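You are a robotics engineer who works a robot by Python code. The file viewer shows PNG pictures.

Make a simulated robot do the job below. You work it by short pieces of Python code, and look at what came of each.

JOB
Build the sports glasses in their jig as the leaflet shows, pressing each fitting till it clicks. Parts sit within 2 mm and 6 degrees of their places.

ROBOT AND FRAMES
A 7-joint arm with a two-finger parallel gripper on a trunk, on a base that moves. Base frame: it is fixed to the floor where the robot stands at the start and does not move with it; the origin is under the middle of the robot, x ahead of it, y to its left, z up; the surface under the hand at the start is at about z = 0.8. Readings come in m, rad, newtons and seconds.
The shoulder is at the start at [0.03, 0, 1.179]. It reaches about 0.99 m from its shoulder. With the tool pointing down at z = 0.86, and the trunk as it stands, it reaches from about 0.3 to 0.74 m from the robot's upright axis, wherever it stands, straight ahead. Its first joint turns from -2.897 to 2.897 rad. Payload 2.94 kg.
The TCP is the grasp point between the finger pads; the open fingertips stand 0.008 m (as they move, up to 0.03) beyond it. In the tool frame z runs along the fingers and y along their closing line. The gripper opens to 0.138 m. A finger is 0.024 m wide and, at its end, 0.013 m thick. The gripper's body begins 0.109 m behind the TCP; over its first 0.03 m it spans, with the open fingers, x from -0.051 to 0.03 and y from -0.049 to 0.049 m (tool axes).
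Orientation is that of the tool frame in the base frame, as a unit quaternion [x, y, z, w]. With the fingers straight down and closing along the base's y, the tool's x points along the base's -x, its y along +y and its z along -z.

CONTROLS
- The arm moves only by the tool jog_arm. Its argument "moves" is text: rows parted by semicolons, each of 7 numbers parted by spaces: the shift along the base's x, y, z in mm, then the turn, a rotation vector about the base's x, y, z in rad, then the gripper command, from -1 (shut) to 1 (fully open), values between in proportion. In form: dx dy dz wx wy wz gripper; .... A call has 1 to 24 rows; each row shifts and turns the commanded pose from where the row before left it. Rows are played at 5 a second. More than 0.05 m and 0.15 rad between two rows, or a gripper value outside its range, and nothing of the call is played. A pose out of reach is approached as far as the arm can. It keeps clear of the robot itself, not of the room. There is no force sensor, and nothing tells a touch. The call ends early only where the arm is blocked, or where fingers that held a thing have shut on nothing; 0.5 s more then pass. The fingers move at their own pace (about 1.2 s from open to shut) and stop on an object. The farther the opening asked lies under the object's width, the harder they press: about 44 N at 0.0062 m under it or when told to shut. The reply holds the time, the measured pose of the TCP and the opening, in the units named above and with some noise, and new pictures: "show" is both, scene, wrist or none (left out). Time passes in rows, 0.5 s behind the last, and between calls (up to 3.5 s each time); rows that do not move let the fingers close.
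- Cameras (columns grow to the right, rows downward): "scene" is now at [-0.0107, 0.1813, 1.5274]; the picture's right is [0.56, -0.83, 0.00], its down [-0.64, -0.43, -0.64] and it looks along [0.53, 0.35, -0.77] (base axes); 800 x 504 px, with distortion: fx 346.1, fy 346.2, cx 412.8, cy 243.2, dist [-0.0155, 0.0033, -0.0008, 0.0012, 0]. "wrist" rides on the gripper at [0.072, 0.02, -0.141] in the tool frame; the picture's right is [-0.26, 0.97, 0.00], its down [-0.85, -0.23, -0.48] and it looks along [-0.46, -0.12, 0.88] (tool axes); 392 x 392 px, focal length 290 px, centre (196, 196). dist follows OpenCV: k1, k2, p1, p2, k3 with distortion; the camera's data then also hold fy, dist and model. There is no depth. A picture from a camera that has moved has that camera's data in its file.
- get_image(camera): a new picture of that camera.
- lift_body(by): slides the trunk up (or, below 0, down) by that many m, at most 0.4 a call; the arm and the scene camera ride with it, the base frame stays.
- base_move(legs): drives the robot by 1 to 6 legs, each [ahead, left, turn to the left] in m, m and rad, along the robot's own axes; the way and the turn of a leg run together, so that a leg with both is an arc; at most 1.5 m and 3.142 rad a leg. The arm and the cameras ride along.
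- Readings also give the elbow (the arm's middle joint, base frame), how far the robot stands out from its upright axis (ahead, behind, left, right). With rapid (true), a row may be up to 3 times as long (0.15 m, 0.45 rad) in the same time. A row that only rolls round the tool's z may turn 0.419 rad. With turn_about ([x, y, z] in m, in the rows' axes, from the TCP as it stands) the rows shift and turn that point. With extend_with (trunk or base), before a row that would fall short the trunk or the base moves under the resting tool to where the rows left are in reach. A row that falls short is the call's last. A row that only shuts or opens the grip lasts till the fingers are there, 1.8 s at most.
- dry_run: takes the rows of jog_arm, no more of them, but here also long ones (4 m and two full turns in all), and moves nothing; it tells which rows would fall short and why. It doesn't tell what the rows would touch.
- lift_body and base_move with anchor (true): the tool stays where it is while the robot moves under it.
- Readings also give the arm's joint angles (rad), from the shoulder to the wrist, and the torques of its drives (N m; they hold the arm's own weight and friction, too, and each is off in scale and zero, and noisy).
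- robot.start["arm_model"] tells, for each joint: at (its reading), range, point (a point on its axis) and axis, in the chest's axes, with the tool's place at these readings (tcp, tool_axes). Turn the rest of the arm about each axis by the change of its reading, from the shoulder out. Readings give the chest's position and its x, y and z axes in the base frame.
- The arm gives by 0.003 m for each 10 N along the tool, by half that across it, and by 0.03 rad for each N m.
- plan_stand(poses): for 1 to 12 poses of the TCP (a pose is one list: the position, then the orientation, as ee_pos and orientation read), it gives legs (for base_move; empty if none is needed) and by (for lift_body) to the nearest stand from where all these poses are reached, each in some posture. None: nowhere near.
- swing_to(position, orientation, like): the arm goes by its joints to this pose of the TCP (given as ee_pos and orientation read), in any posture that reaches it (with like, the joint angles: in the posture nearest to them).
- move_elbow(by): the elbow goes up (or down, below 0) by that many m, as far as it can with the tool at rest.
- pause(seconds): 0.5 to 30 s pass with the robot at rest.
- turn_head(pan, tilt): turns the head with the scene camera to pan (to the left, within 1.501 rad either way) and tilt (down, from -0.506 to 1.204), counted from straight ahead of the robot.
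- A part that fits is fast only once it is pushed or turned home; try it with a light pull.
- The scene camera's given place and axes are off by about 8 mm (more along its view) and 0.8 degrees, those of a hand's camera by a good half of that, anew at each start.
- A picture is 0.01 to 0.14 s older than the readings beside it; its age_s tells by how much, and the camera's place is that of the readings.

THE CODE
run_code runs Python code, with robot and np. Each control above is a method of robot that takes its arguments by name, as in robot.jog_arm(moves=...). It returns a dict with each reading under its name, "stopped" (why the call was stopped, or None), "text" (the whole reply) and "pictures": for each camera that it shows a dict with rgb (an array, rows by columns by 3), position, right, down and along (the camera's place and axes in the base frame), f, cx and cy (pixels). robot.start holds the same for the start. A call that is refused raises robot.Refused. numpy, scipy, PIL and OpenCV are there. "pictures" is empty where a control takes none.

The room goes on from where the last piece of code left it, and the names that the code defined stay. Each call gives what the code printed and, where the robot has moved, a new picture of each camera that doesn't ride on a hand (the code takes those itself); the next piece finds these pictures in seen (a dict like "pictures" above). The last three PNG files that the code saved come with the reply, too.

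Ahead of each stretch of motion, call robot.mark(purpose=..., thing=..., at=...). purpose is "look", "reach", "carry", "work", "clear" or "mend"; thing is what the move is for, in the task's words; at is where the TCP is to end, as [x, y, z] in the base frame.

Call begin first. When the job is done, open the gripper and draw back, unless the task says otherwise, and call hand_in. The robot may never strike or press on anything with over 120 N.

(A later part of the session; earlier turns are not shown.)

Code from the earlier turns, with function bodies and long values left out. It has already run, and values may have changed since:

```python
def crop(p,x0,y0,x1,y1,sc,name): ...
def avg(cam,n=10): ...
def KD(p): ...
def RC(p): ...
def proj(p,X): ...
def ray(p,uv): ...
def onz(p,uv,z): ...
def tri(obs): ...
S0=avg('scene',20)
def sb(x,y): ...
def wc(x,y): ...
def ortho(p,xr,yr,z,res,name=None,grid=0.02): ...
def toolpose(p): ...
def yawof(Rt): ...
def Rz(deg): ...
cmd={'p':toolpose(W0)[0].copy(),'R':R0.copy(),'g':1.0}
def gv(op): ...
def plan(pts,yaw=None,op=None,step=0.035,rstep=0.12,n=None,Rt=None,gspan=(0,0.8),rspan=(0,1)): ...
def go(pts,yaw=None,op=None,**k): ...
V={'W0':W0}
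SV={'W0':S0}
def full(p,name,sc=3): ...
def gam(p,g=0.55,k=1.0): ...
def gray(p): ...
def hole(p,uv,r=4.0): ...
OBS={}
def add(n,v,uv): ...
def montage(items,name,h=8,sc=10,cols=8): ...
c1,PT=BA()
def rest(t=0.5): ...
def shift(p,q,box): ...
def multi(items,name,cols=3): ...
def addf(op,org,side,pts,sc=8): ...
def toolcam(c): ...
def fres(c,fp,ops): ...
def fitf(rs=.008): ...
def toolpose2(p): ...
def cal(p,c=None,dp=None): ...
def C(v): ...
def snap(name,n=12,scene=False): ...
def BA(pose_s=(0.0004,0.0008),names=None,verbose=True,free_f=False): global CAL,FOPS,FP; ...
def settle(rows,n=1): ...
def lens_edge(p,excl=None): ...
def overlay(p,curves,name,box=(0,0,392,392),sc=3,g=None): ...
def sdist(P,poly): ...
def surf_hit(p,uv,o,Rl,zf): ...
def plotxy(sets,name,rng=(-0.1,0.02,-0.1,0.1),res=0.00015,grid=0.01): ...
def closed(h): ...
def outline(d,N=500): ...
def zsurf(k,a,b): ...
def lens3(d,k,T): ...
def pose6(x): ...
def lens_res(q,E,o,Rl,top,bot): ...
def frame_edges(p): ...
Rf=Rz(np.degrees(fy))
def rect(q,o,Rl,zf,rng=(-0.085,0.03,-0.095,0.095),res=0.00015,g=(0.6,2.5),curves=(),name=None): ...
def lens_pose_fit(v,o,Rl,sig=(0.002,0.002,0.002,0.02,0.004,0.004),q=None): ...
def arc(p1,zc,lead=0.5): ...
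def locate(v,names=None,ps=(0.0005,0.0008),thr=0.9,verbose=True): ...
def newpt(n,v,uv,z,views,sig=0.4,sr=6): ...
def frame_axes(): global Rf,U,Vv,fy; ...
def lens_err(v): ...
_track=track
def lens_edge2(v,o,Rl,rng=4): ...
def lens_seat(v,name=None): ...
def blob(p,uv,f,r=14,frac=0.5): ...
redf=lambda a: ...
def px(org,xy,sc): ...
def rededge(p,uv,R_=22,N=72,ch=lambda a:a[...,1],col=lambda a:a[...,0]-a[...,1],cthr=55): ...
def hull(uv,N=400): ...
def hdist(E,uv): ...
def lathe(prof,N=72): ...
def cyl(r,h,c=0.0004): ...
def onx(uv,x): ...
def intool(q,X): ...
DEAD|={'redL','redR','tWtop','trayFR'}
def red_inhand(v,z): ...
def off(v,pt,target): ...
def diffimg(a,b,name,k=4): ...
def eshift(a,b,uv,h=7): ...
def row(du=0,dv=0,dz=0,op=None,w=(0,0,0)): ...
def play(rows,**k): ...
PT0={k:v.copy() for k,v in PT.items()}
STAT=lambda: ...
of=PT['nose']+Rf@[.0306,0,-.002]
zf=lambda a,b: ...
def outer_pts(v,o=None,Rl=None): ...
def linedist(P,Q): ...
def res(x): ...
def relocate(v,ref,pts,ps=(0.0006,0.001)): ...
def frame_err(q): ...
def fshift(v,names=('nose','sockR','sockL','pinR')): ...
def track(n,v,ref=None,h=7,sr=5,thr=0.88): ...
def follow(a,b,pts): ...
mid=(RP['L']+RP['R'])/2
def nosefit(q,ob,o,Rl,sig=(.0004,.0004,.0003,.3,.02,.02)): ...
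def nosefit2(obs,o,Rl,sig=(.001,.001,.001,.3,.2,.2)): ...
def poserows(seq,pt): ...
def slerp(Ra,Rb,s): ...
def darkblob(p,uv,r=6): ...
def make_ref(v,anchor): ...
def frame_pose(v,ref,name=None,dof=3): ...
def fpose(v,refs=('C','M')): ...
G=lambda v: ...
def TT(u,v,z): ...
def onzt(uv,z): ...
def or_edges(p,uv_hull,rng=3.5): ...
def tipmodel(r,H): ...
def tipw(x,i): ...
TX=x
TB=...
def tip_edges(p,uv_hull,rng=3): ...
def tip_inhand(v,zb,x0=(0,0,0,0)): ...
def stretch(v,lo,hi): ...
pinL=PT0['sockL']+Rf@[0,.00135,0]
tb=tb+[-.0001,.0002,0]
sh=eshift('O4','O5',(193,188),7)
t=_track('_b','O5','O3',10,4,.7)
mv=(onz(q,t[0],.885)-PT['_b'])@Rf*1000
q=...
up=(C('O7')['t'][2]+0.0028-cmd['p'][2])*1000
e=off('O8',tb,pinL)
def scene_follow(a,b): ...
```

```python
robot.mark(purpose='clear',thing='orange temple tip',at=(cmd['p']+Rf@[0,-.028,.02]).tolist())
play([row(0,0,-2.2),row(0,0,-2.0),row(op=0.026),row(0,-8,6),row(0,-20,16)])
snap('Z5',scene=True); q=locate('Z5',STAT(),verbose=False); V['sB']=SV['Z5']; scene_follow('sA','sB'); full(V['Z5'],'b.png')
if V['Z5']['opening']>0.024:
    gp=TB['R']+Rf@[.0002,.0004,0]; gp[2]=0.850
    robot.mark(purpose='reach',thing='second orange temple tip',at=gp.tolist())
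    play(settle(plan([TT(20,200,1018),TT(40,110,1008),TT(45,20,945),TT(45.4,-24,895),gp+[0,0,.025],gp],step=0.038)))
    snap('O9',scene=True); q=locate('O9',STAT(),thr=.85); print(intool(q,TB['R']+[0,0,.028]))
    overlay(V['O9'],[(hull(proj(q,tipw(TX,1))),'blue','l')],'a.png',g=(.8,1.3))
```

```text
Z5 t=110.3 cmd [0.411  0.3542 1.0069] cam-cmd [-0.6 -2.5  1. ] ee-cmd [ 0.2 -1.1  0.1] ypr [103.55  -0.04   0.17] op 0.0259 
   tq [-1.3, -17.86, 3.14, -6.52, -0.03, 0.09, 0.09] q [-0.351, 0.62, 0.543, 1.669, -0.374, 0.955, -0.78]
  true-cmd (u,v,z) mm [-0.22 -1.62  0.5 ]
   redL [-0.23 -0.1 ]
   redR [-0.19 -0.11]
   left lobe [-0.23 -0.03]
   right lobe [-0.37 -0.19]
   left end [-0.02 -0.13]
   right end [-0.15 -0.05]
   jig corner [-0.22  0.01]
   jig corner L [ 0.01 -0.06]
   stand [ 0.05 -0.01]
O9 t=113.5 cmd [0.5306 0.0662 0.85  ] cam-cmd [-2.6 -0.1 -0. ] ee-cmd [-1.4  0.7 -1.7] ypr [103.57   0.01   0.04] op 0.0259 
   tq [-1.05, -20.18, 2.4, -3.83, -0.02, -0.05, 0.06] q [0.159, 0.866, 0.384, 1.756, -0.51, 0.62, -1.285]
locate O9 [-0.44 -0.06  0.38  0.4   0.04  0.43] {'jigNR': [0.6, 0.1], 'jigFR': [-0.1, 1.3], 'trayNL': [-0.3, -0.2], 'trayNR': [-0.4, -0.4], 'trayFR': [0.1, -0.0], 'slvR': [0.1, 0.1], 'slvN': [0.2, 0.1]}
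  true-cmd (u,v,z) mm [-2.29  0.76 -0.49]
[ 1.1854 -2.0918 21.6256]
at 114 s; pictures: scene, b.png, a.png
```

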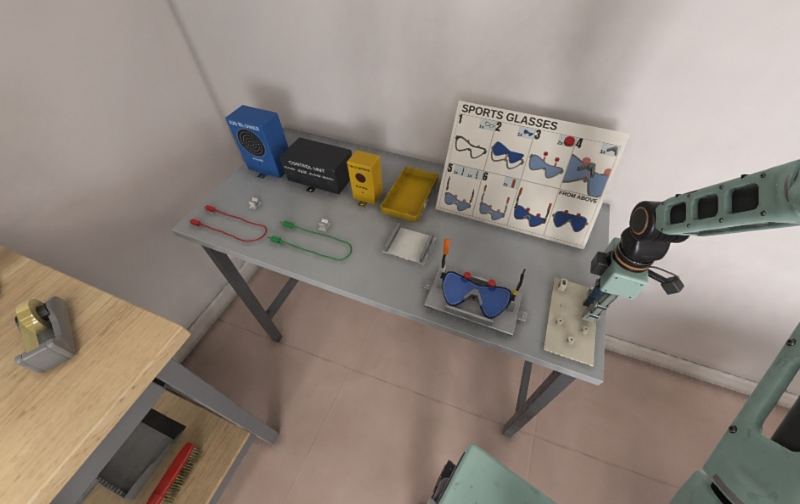

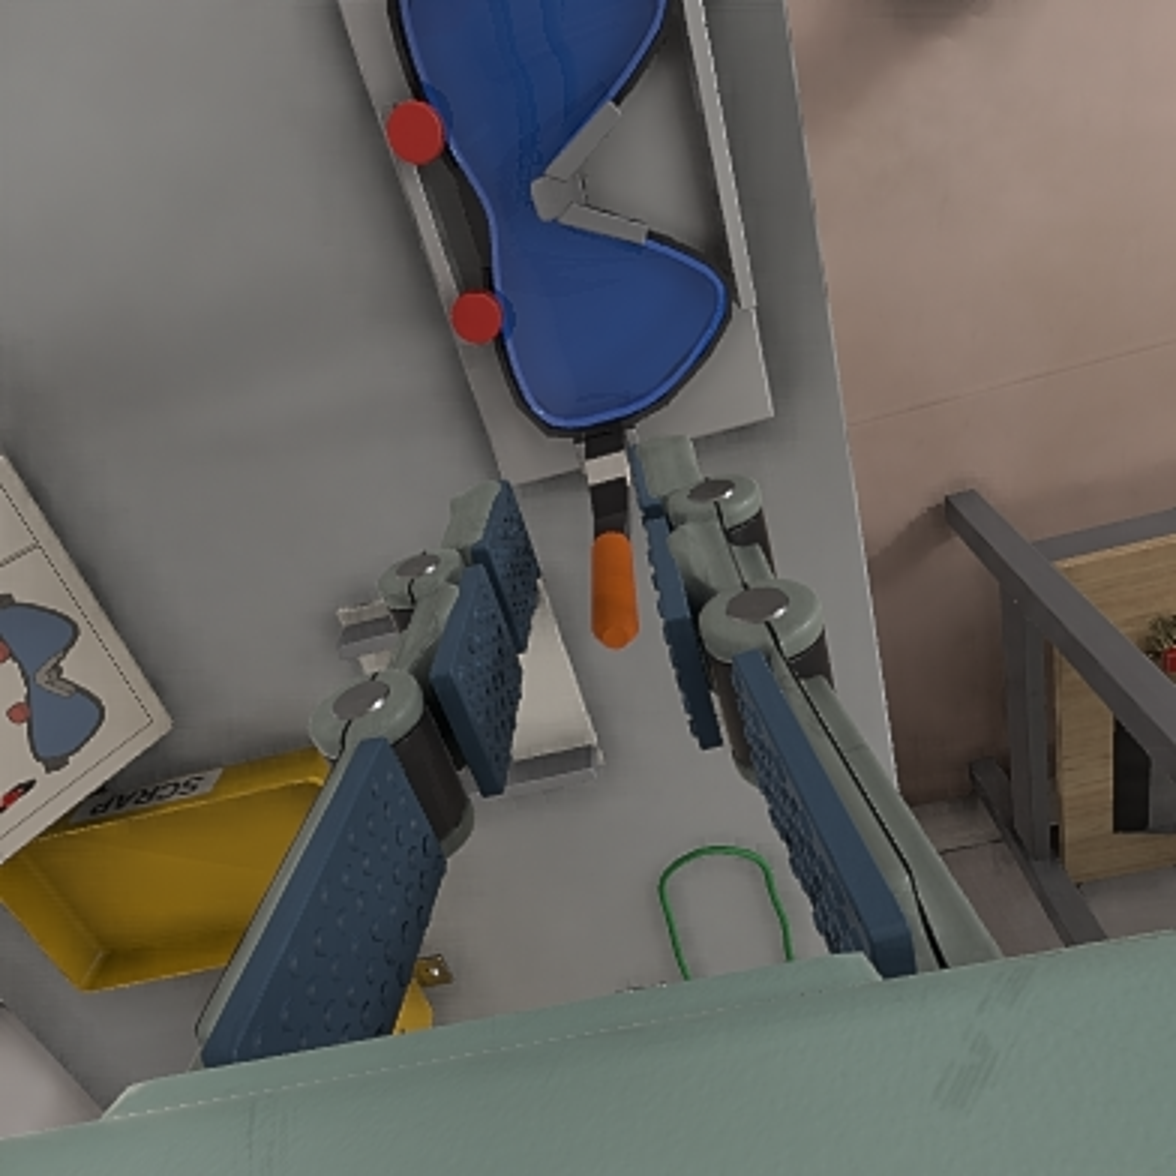

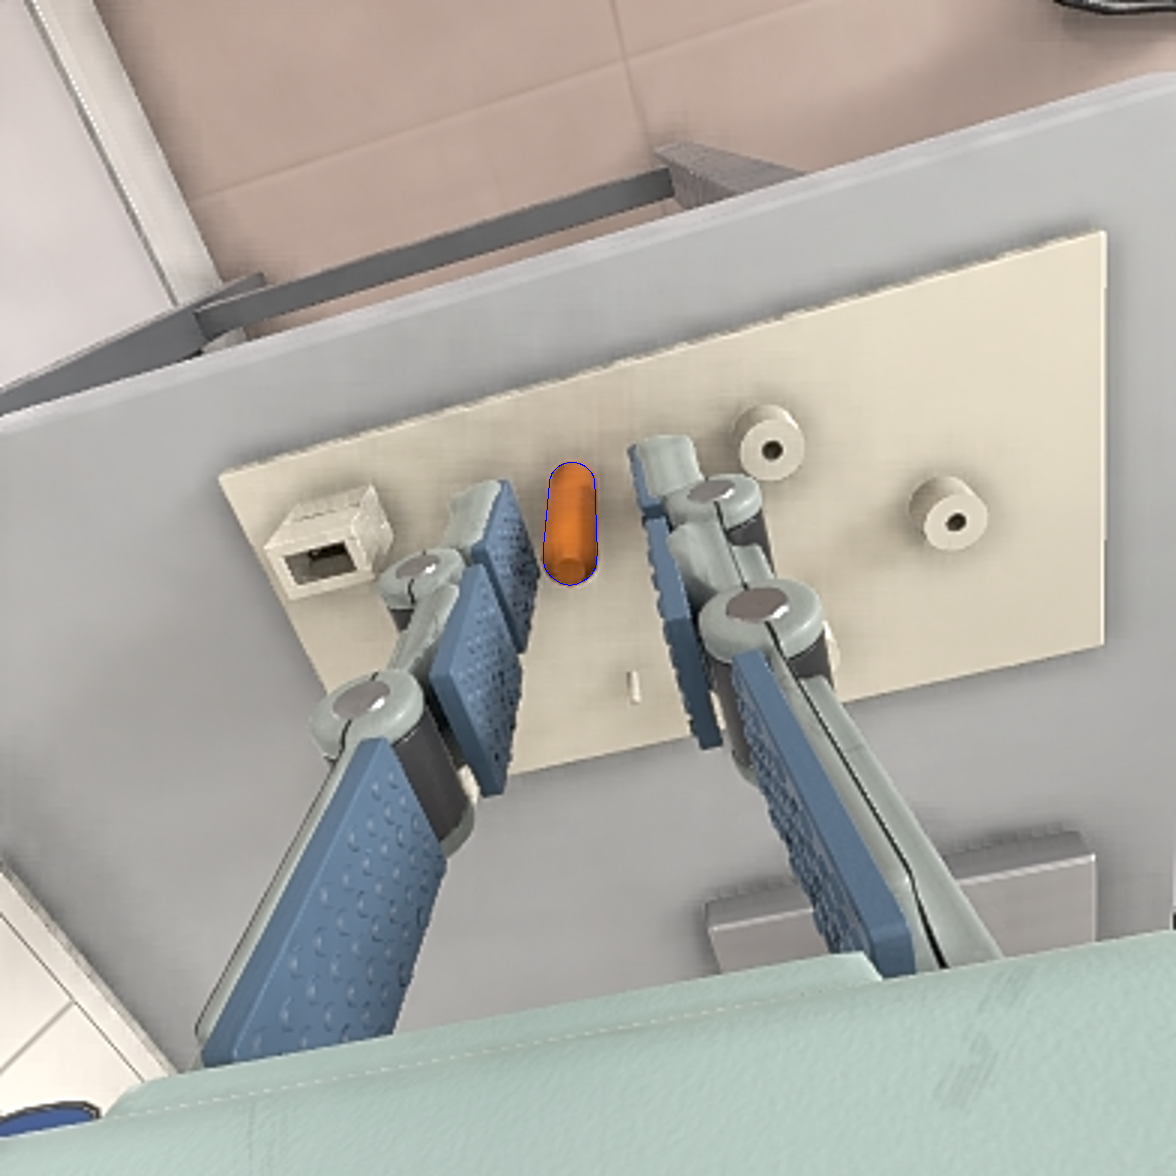

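```python
play([row(1.6,-.8,0,op=0.02),row(op=0.013),row(op=0.0)])
snap('O10'); q=locate('O10',STAT(),thr=.85,verbose=False); print(intool(q,TB['R']+[0,0,.028]))
zb=intool(q,TB['R'])[2]/1000
PINR=PT0['sockR']+Rf@[0,-.0004,0]; PINR[2]=0.9583
if 0.007<V['O10']['opening']<0.0125:
    hp=PINR+Rf@[.0005,.0008,zb+.020]
    robot.mark(purpose='carry',thing='second orange temple tip',at=[hp[0],hp[1],0.985])
    p0=cmd['p'].copy(); h=(hp-mid)@Rf*1000
    play(settle(plan([p0+[0,0,.03],p0+[0,0,.06],TT(38,5,985),TT(15,85,1030),TT(h[0]+3,h[1]-18,h[2]+6),hp],step=0.036)))
    snap('O11',n=25,scene=True); q=locate('O11',STAT())
    tip_inhand('O10',zb); tb=tip_inhand('O11',zb)
    overlay(V['O11'],[(proj(q,[PINR,PINR-[0,0,.024]]),'yellow','+')],'a.png')
    multi([(gam(V['O11'],.6,1.5),(178,112,212,165),18)],'b.png',1)
```

```text
O10 t=114.6 cmd [0.5323 0.0658 0.85  ] cam-cmd [-1.7 -0.8  0.1] ee-cmd [-0.8  0.2 -2.1] ypr [103.67  -0.05   0.05] op 0.0112 
   tq [-1.03, -20.12, 3.21, -4.79, 0.01, -0.03, 0.02] q [0.161, 0.869, 0.386, 1.749, -0.51, 0.625, -1.288]
  true-cmd (u,v,z) mm [-1.84  0.61 -0.3 ]
[ 0.2333 -0.0156 21.815 ]
O11 t=117.6 cmd [0.443  0.2216 1.0281] cam-cmd [-0.3 -1.6  1.5] ee-cmd [-0.1 -1.3  0.9] ypr [103.55   0.01   0.12] op 0.0106 
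   tq [-0.37, -15.93, 3.1, -6.34, 0.09, -0.12, -0.01] q [-0.021, 0.471, 0.592, 1.845, -0.323, 0.922, -1.051]
locate O11 [-0.66  0.62  0.23  0.2   0.11  0.46] {'jigNR': [0.2, 0.4], 'jigFR': [0.5, 0.5], 'jigNL': [0.2, -0.1], 'tabRN': [-0.3, -0.4], 'tabRF': [-0.1, 0.3], 'trayFL': [-0.3, 0.1], 'standNL': [0.2, 0.0], 'railRN': [-0.1, 0.0], 'wallNR': [0.3, -0.7]}
  true-cmd (u,v,z) mm [-1.01 -0.66  1.45]
O10 tip in hand bottom,top [ 0.41 -0.37  0.34  0.03  0.01] 49.8 71 0.27
O11 tip in hand bottom,top [ 0.73 -0.67  0.15  0.13  0.04] 49.8 56 0.68
at 118 s; pictures: scene, a.png, b.png
```

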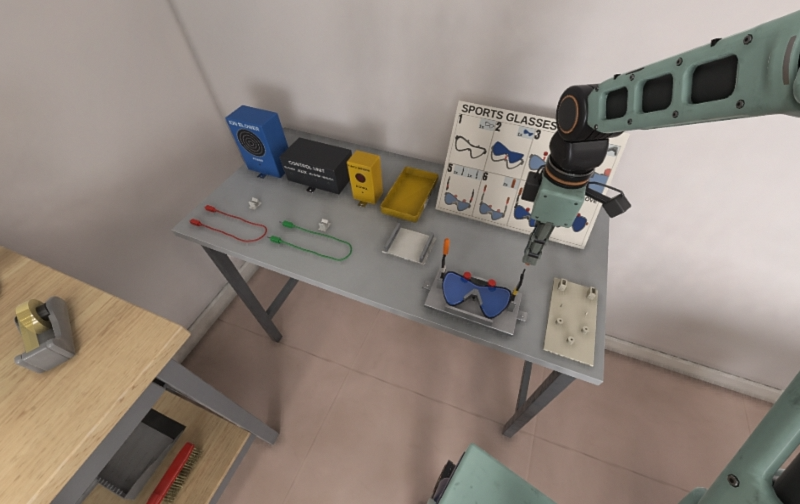

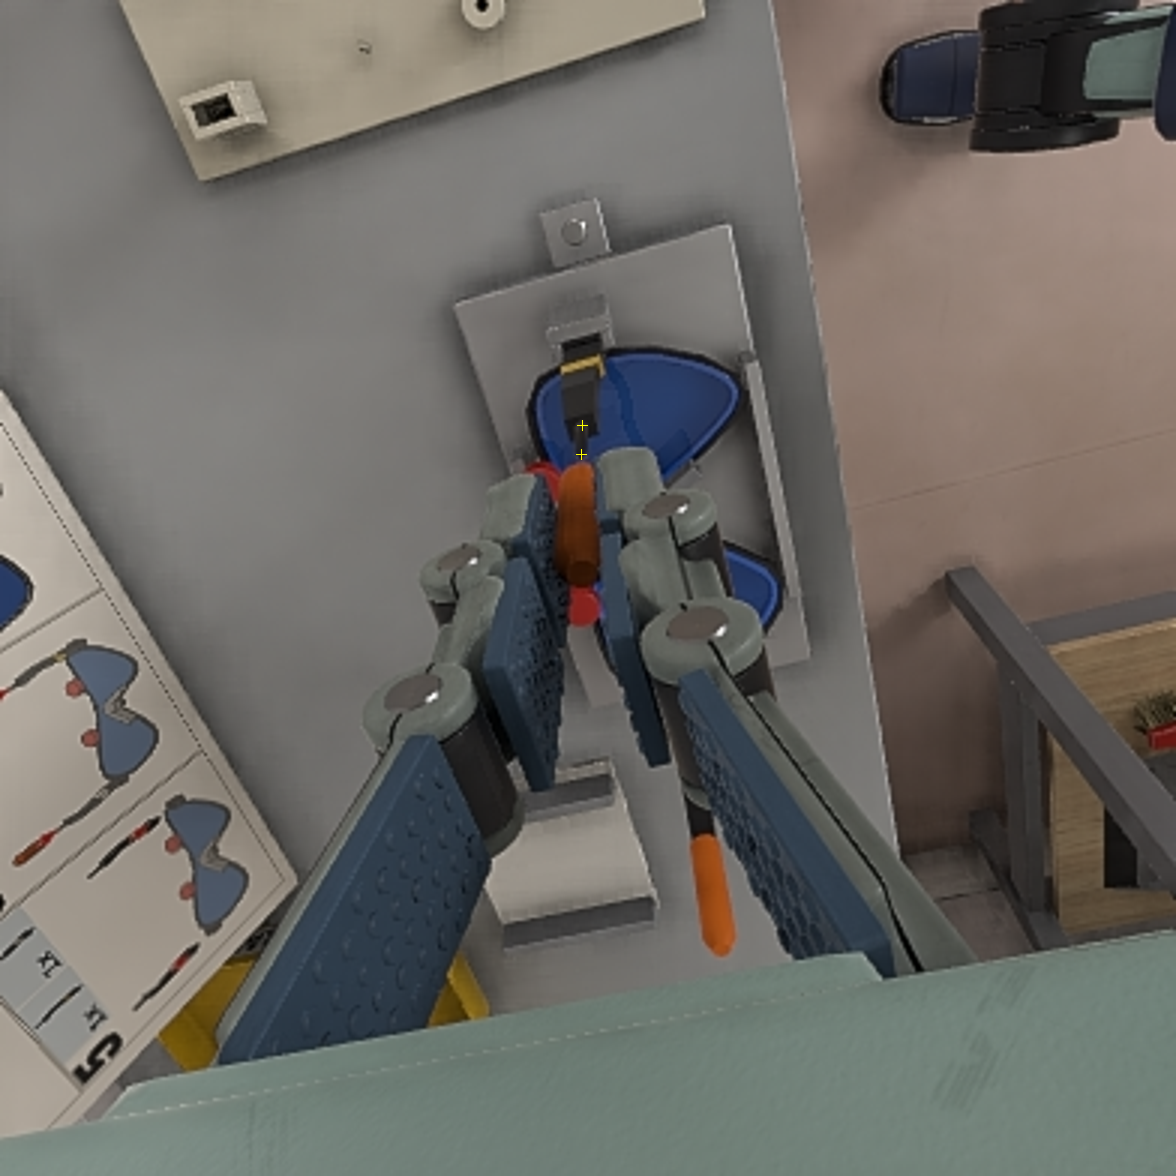

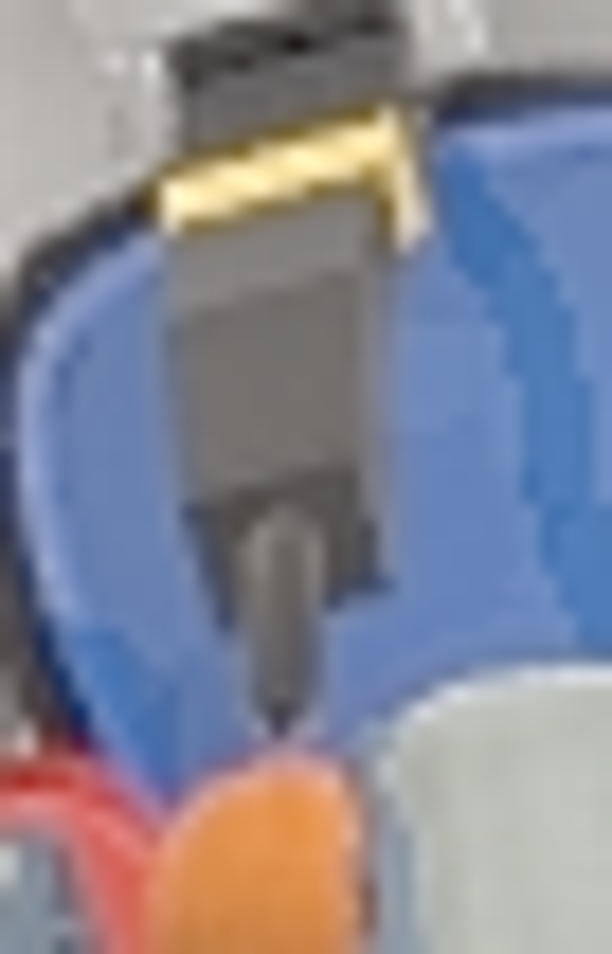

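```python
q=C('O11'); c=onz(q,[px((178,112),xy,18) for xy in [(186,506),(350,465),(393,586),(220,632)]],.9346).mean(0); print((c-PT0['sockR'])@Rf*1000)
c2=onz(q,px((178,112),(283,700),18),.9560); print((c2-PT0['sockR'])@Rf*1000)
pinR=(c+c2)/2; pinR[2]=0.9583; tb=np.array([.00042,-.0002,zb]); e=off('O11',tb,pinR)
OBS['_y']={'O11':px((178,112),(290,180),18)}; PT['_y']=onz(q,OBS['_y']['O11'],0.880); DEAD.add('_y')
if np.linalg.norm(e[:2])<0.003:
    play([row(-e[0]*650+.2,-e[1]*650-.15,-4),row(0,0,-5),row(0,0,-5),row(0,0,-3.5)])
    snap('O12',n=25); q=locate('O12',STAT(),verbose=False); e=off('O12',tb,pinR)
    t=_track('_y','O12','O11',10,4,.7); print(t[1],(onz(q,t[0],.880)-PT['_y'])@Rf*1000)
    multi([(gam(V[v],.6,1.5),(178,112,212,165),18) for v in ['O11','O12']],'b.png',2)
```

```text
[ 0.3153 -0.1015 84.2945]
[  0.272   -0.2747 105.6945]
O11 part - target (u,v,z) mm [-0.59 -0.37 21.45]
O12 t=118.7 cmd [0.4435 0.2219 1.0106] cam-cmd [-0.5 -2.1 -0.1] ee-cmd [-0.2 -1.2  1.2] ypr [103.63   0.02   0.08] op 0.0106 
   tq [-1.38, -16.13, 3.07, -6.3, 0.08, 0.05, 0.08] q [-0.031, 0.501, 0.576, 1.859, -0.344, 0.881, -1.035]
  true-cmd (u,v,z) mm [-0.65 -1.48  0.92]
O12 part - target (u,v,z) mm [ 0.35 -1.15  3.42]
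0.9688020439655411 [-0. -0.  0.]
at 119 s; pictures: scene, b.png
```

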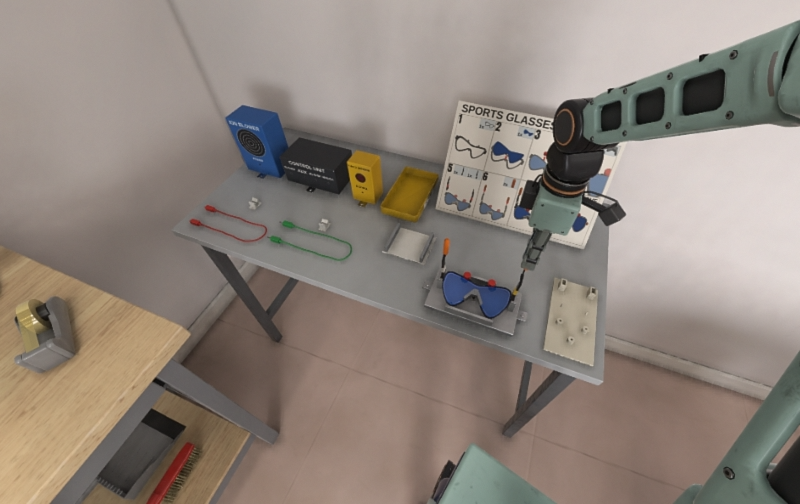

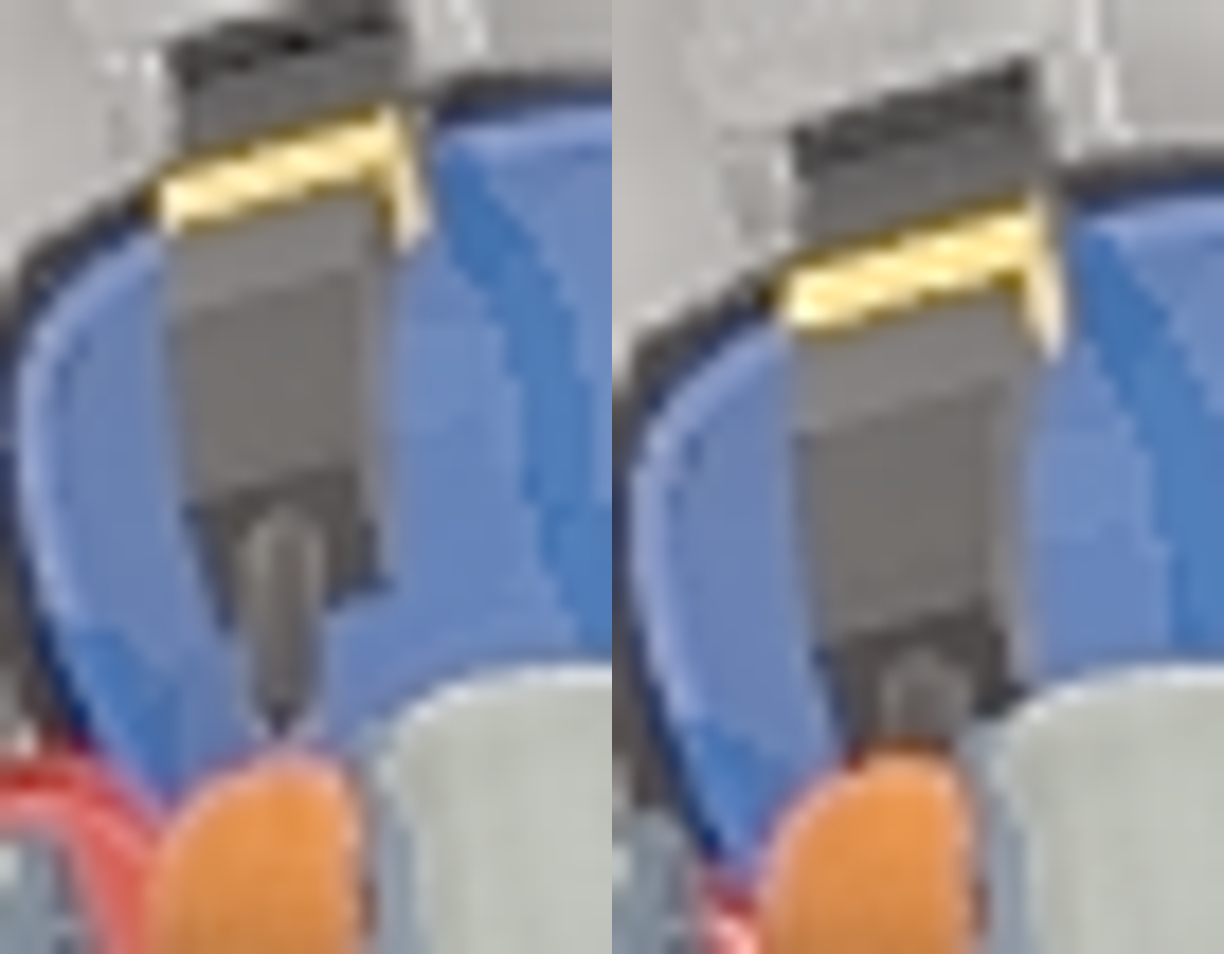

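```python
robot.mark(purpose='work',thing='second orange temple tip',at=[0.4433,0.2227,0.975])
r=play([row(0,.8,-1),row(0,0,-2),row(0,0,-3),row(0,0,-3),row(0,0,-3)])
v='O13'; snap(v,scene=True); locate(v,STAT(),verbose=False); off(v,tb,pinR)
print('true-cmd',((C(v)['t']-cmd['p'])*1000).round(2))
print('slip',eshift('O12',v,(193,188),7).round(2))
try: print(_track('_y',v,'O11',10,4,.7), proj(C(v),PT['_y']))
except Exception as e: print(e)
multi([(V['O12'],(110,120,290,330),3),(V[v],(110,120,290,330),3)],'a.png',2)
```

```text
O13 t=120.1 cmd [0.4433 0.2226 0.9986] cam-cmd [-1.4 -2.   1. ] ee-cmd [-0.  -0.1 -0.3] ypr [103.61   0.06   0.09] op 0.0106 
   tq [-0.8, -15.79, 2.85, -6.26, 0.01, 0.04, 0.08] q [-0.045, 0.522, 0.565, 1.868, -0.36, 0.853, -1.019]
  true-cmd (u,v,z) mm [-1.08 -0.41  0.56]
O13 part - target (u,v,z) mm [-0.11  0.75 -8.94]
true-cmd [-0.95 -0.65  0.56]
slip [-0.07 -0.03]
(array([193.3396, 128.6136]), np.float64(0.9607337479797089), 'O11') [[193.4696 128.6736]]
at 120 s; pictures: scene, a.png
```

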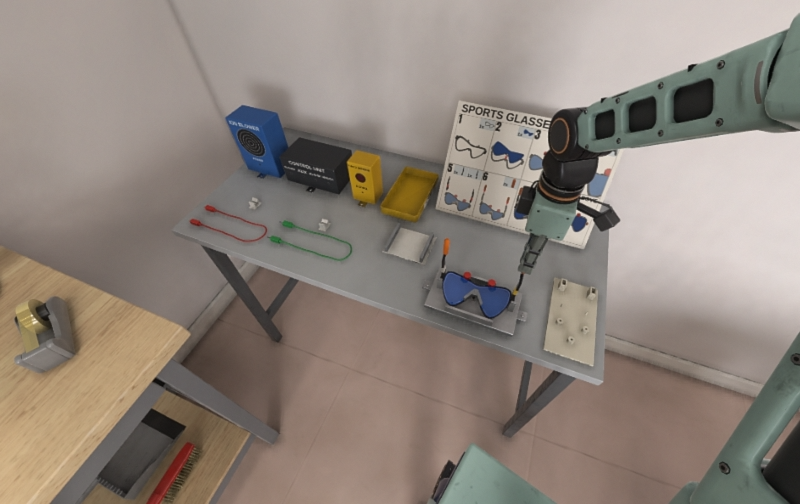

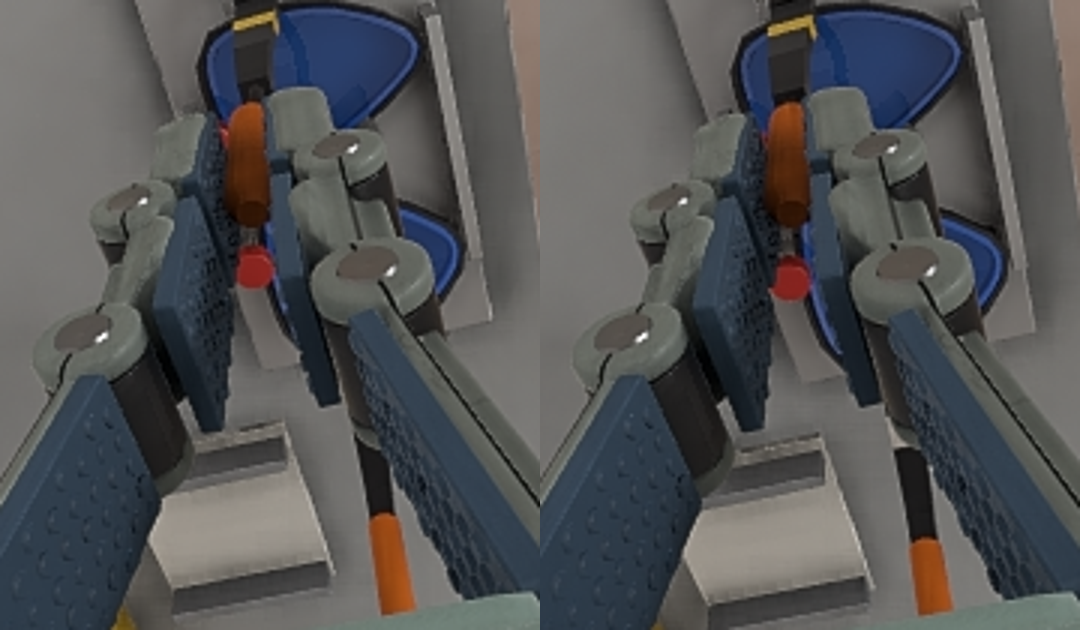

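```python
r=play([row(0,-.3,-4),row(0,0,-4),row(0,0,-4),row(0,0,-3),row(0,0,-2)])
v='O14'; snap(v,scene=True); locate(v,STAT(),verbose=False); off(v,tb,pinR)
print('slip',eshift('O12',v,(193,188),7).round(2))
try: print(_track('_y',v,'O11',10,4,.7), proj(C(v),PT['_y']))
except Exception as e: print(e)
multi([(V['O13'],(110,90,290,300),3),(V[v],(110,90,290,300),3)],'a.png',2)
```

```text
O14 t=121.2 cmd [0.4434 0.2224 0.9816] cam-cmd [-1.8 -2.3  4.1] ee-cmd [-0.6 -1.7  3.4] ypr [103.65  -0.11   0.13] op 0.0106 
   tq [-1.1, -12.8, 1.9, -4.27, -0.2, -0.18, 0.07] q [-0.052, 0.546, 0.552, 1.88, -0.379, 0.82, -1.009]
  true-cmd (u,v,z) mm [-1.51 -1.76  4.04]
O14 part - target (u,v,z) mm [ -0.38  -0.91 -22.46]
slip [-0.04 -0.03]
(array([193.7329, 133.9377]), np.float64(0.9497474258598494), 'O11') [[193.7929 134.8177]]
at 121 s; pictures: scene, a.png
```

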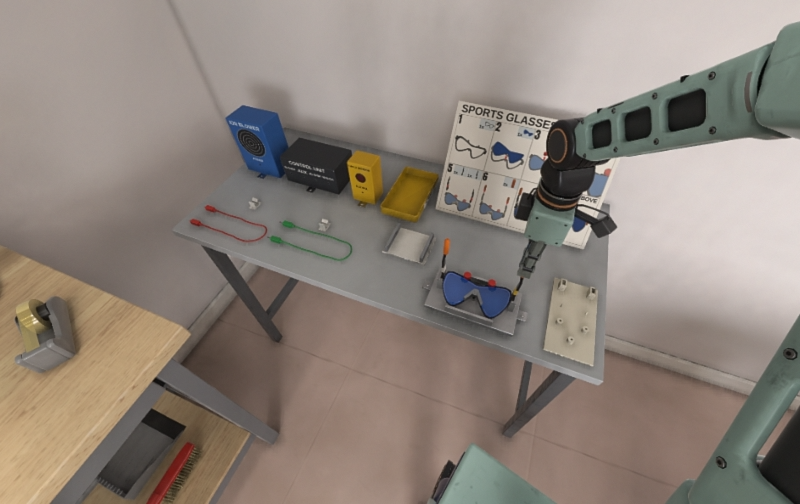

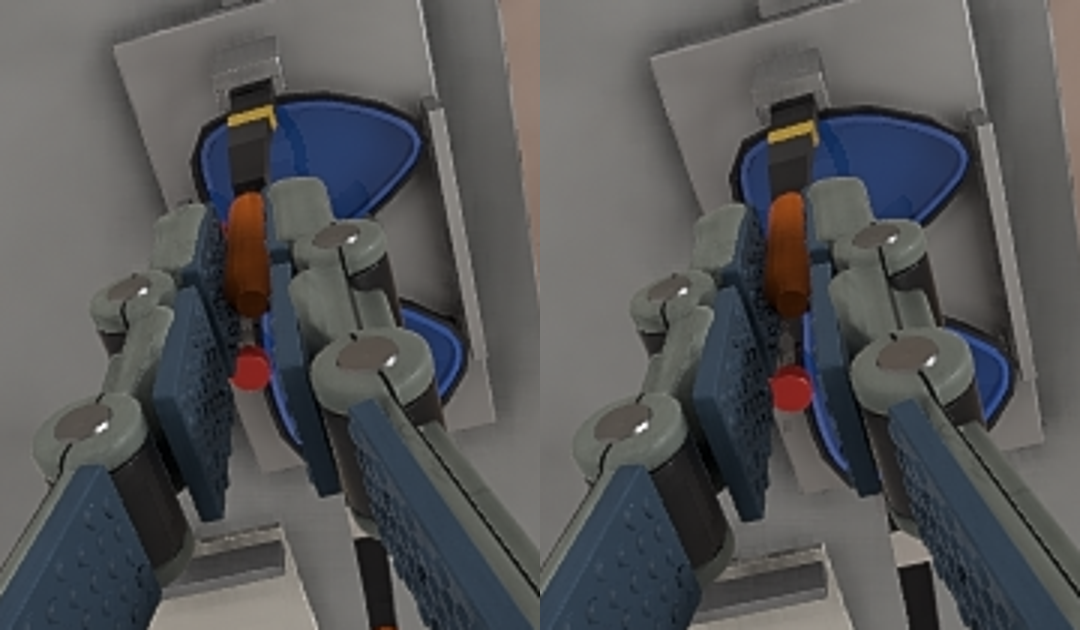

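```python
r=play([row(0.2,.5,-2.5),row(0.1,.4,-2.5)])
v='O15'; snap(v,scene=True); locate(v,STAT(),verbose=False); off(v,tb,pinR)
print('slip',eshift('O12',v,(193,188),7).round(2))
try: print(_track('_y',v,'O11',10,4,.7), proj(C(v),PT['_y']))
except Exception as e: print(e)
print('band vs hand',eshift('O14',v,(194,135),8).round(2))
multi([(V['O14'],(110,90,290,300),3),(V[v],(110,90,290,300),3)],'a.png',2)
```

```text
O15 t=121.8 cmd [0.4435 0.2233 0.9766] cam-cmd [-0.5 -2.8  9. ] ee-cmd [ 0.  -1.8  8.8] ypr [103.58  -0.17  -0.03] op 0.0106 
   tq [-1.89, -8.38, 1.52, -2.73, 0.05, -0.87, 0.06] q [-0.059, 0.552, 0.548, 1.871, -0.382, 0.824, -1.002]
  true-cmd (u,v,z) mm [-0.95 -2.18  9.01]
O15 part - target (u,v,z) mm [  0.48  -0.58 -22.49]
slip [-0.04  0.09]
(array([194.3324, 133.6875]), np.float64(0.9494494098702205), 'O11') [[194.7024 134.3775]]
band vs hand [ 0.41 -0.19]
at 122 s; pictures: scene, a.png
```

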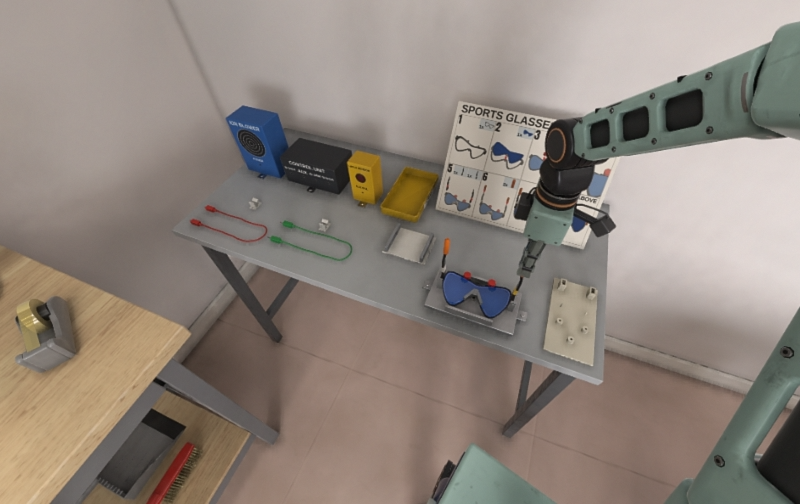

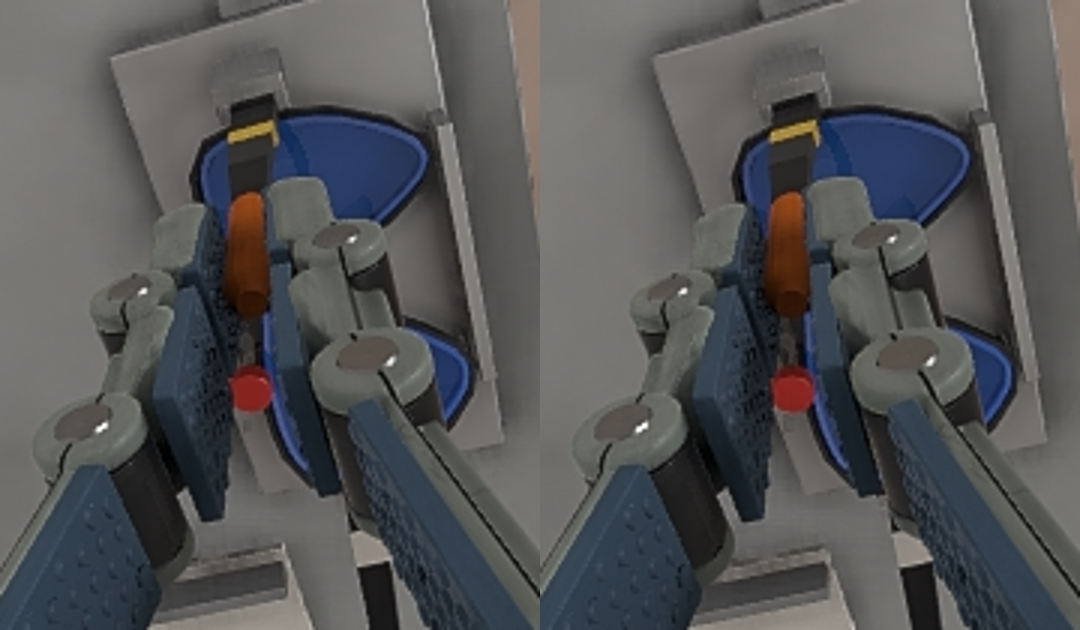

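```python
for k in V:
    if k.startswith('O'):
        try:
            q=C(k); print(k,'true',(q['t']*1000).round(1),'ee',(V[k]['ee']*1000).round(1),'cmd z %.1f'%(V[k]['cmd'][2]*1000),'op',V[k]['opening'])
        except Exception as e: print(k,e)
print(pinR, globals().get('pinL'), tb)
```

```text
O true [434.  302.4 852.6] ee [434.9 302.4 852.2] cmd z 845.5 op 0.0
O1 true [519.1 120.4 852.1] ee [518.7 121.  850.9] cmd z 850.0 op 0.0257
O2 true [517.  120.5 851.3] ee [517.4 121.6 850.5] cmd z 850.0 op 0.0114
O3 true [ 404.8  378.8 1030.1] ee [ 405.4  378.5 1029.8] cmd z 1029.4 op 0.0109
O4 true [ 404.   380.9 1014.1] ee [ 403.9  381.  1013.9] cmd z 1012.4 op 0.0109
O5 true [ 403.5  381.1 1000.9] ee [ 402.8  381.9 1001.2] cmd z 1000.4 op 0.0109
O6 true [403.7 380.9 986.3] ee [403.7 381.2 986.6] cmd z 982.9 op 0.0109
O7 true [403.4 381.  986.3] ee [404.2 381.7 986.4] cmd z 978.2 op 0.0109
O8 true [403.9 380.6 989. ] ee [404.  380.9 989.2] cmd z 989.1 op 0.0109
O9 true [528.1  66.4 849.5] ee [529.2  66.9 848.3] cmd z 850.0 op 0.0259
O10 true [530.4  66.  849.7] ee [531.5  66.  847.9] cmd z 850.0 op 0.0112
O11 true [ 442.1  220.8 1029.6] ee [ 442.9  220.3 1029. ] cmd z 1028.1 op 0.0106
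O12 true [ 443.2  220.3 1011.5] ee [ 443.3  220.7 1011.8] cmd z 1010.6 op 0.0106
O13 true [442.4 222.  999.2] ee [443.3 222.5 998.3] cmd z 998.6 op 0.0106
O14 true [442.4 220.3 985.7] ee [442.8 220.7 985. ] cmd z 981.6 op 0.0106
O15 true [443.1 221.  985.6] ee [443.5 221.5 985.4] cmd z 976.6 op 0.0106
[0.4429 0.221  0.9583] [0.4044 0.3804 0.9585] [ 0.0004 -0.0002  0.0498]
at 122 s; pictures: none, as the robot has not moved
```

```python
up=(C('O15')['t'][2]+0.0028-cmd['p'][2])*1000; print(up)
robot.mark(purpose='work',thing='second orange temple tip (light pull)',at=list(cmd['p']+[0,0,up/1000]))
r=play([row(0,-.4,up*.4),row(0,-.4,up*.35),row(0,0,up*.25)])
v='O16'; snap(v,scene=True); locate(v,STAT(),verbose=False); off(v,tb,pinR)
print('slip',eshift('O12',v,(193,188),7).round(2))
print('band vs hand',eshift('O15',v,(194,135),8).round(2))
V['sA']=SV['O11']; V['sB']=avg('scene',20); scene_follow('sA','sB')
multi([(V['O15'],(110,90,290,300),3),(V[v],(110,90,290,300),3)],'a.png',2)
```

```text
11.809837334664675
O16 t=122.8 cmd [0.4437 0.2225 0.9884] cam-cmd [-0.4 -1.8  1.6] ee-cmd [ 0.3 -1.1  0.6] ypr [103.61   0.03   0.02] op 0.0106 
   tq [-1.14, -16.25, 3.17, -6.17, 0.18, -0.1, 0.02] q [-0.056, 0.541, 0.553, 1.871, -0.374, 0.836, -1.009]
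  true-cmd (u,v,z) mm [-0.2  -1.02  1.29]
O16 part - target (u,v,z) mm [  1.08  -0.13 -18.4 ]
slip [-0.09  0.05]
band vs hand [-0.2  -0.12]
   redL [ 0.25 -0.93]
   redR [ 0.39 -0.92]
   left lobe [-0.01 -0.63]
   right lobe [-0.04 -0.75]
   left end [ 0.04 -0.41]
   right end [ 0.13 -0.15]
   jig corner [ 0.03 -0.18]
   jig corner L [ 0.05 -0.02]
   stand [ 0.14 -0.14]
at 123 s; pictures: scene, a.png
```

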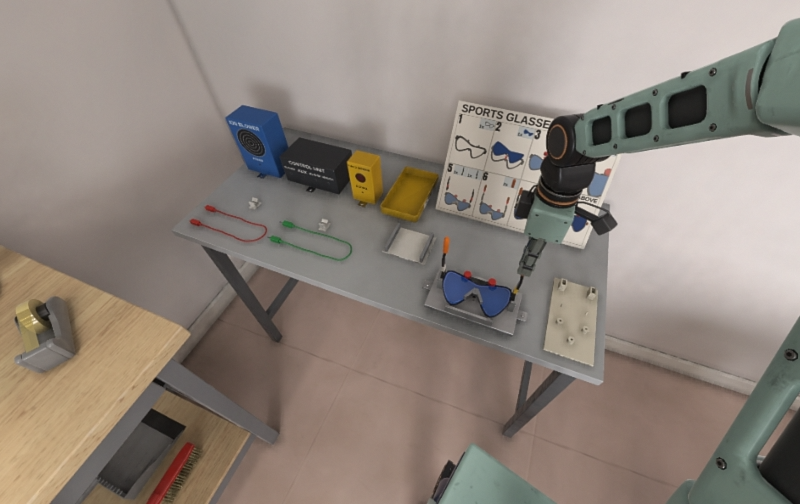

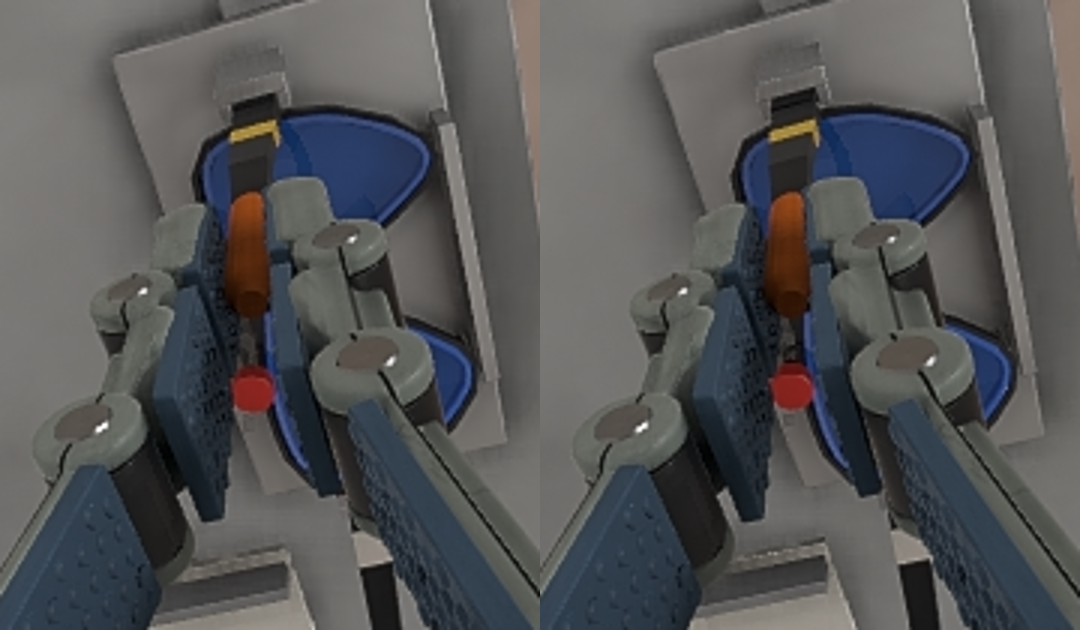

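```python
robot.mark(purpose='clear',thing='second orange temple tip',at=[0.46,0.11,1.09])
r=play([row(-.6,0,-2.8),row(-.2,0,-2.4),row(op=0.026)])
v='O17'; snap(v,scene=True); locate(v,STAT(),verbose=False); off(v,tb,pinR)
print(r['opening'],cmd['g'])
V['sA']=SV['O11']; V['sB']=avg('scene',20); scene_follow('sA','sB')
multi([(V['O16'],(110,90,290,300),3),(V[v],(110,90,290,300),3)],'a.png',2)
```

```text
O17 t=123.7 cmd [0.4429 0.2223 0.9832] cam-cmd [ 0.5 -0.8  1.1] ee-cmd [-1.9 -0.1  0.3] ypr [103.56  -0.05  -0.08] op 0.0258 
   tq [-0.62, -16.02, 2.96, -6.15, 0.11, 0.1, 0.08] q [-0.063, 0.548, 0.548, 1.876, -0.382, 0.822, -1.0]
  true-cmd (u,v,z) mm [-0.7  -0.01  1.18]
O17 part - target (u,v,z) mm [ -0.17   0.78 -23.71]
0.0258 -0.6231884057971016
   redL [ 0.11 -0.26]
   redR [ 0.12 -0.18]
   left lobe [ 0.11 -0.23]
   right lobe [-0.01 -0.18]
   left end [0.05 0.08]
   right end [-0.07 -0.04]
   jig corner [ 0.08 -0.07]
   jig corner L [-0.   -0.01]
   stand [ 0.04 -0.14]
at 124 s; pictures: scene, a.png
```

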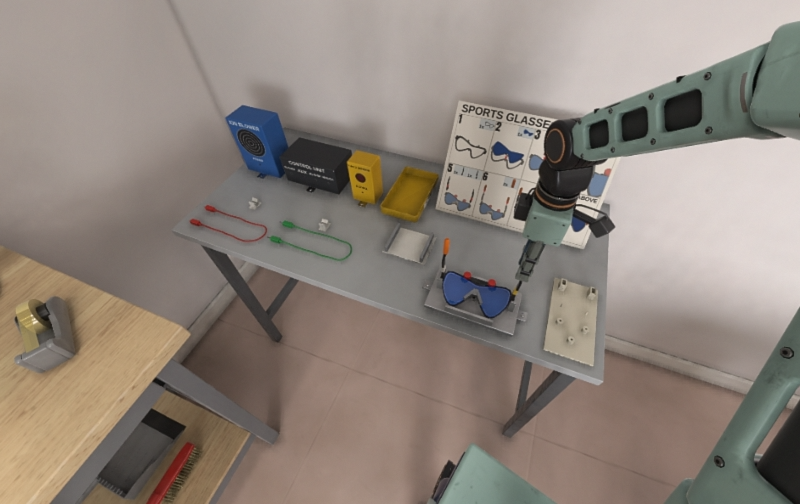

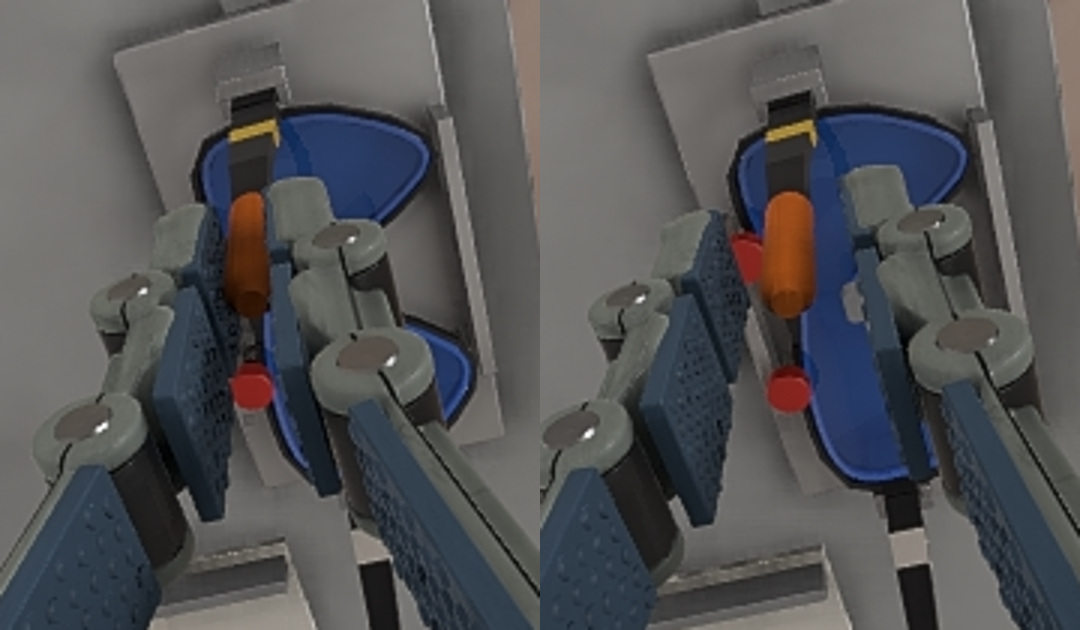

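```python
p0=cmd['p'].copy()
d=lambda u,v,z: p0+Rf@np.array([u,v,z])/1000
end=d(0,-95,95)
robot.mark(purpose='clear',thing='finished sports glasses',at=list(end))
rows=plan([d(0,-10,12),d(0,-40,48),end],op=0.138,step=0.03,gspan=(0.35,1.0))
print(np.round(rows,2))
r=play(settle(rows))
v='Z'; snap(v,n=16,scene=True); locate(v,STAT(),verbose=False)
V['sA']=SV['O11']; V['sB']=avg('scene',24); scene_follow('sA','sB')
crop(V[v],0,0,392,392,3,'a.png')
crop(V['sB'],400,200,620,380,5,'b.png')
```

```text
[[  2.25  -9.39  11.58   0.     0.     0.    -0.62]
 [  3.47 -14.46  18.54   0.     0.     0.    -0.62]
 [  4.41 -18.39  21.35   0.     0.     0.    -0.25]
 [  4.86 -20.25  19.51   0.     0.     0.     0.17]
 [  4.3  -17.91  15.05   0.     0.     0.     0.58]
 [  2.87 -11.99   8.97   0.     0.     0.     1.  ]]
Z t=125.6 cmd [0.4651 0.13   1.0782] cam-cmd [ 0.8 -0.1  1. ] ee-cmd [0.8 0.5 1.3] ypr [103.7   -0.15  -0.16] op 0.138 
   tq [-1.06, -13.66, 1.92, -6.8, 0.0, 0.04, 0.07] q [0.201, 0.36, 0.599, 1.834, -0.239, 1.019, -1.316]
  true-cmd (u,v,z) mm [0.48 0.57 1.06]
   redL [ 0.21 -0.24]
   redR [ 0.08 -0.21]
   left lobe [ 0.01 -0.24]
   right lobe [ 0.1  -0.19]
   left end [0.1  0.23]
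   right end [ 0.14 -0.2 ]
   jig corner [ 0.02 -0.12]
   jig corner L [0.3  0.06]
   stand [-0.01 -0.21]
at 126 s; pictures: scene, a.png, b.png
```

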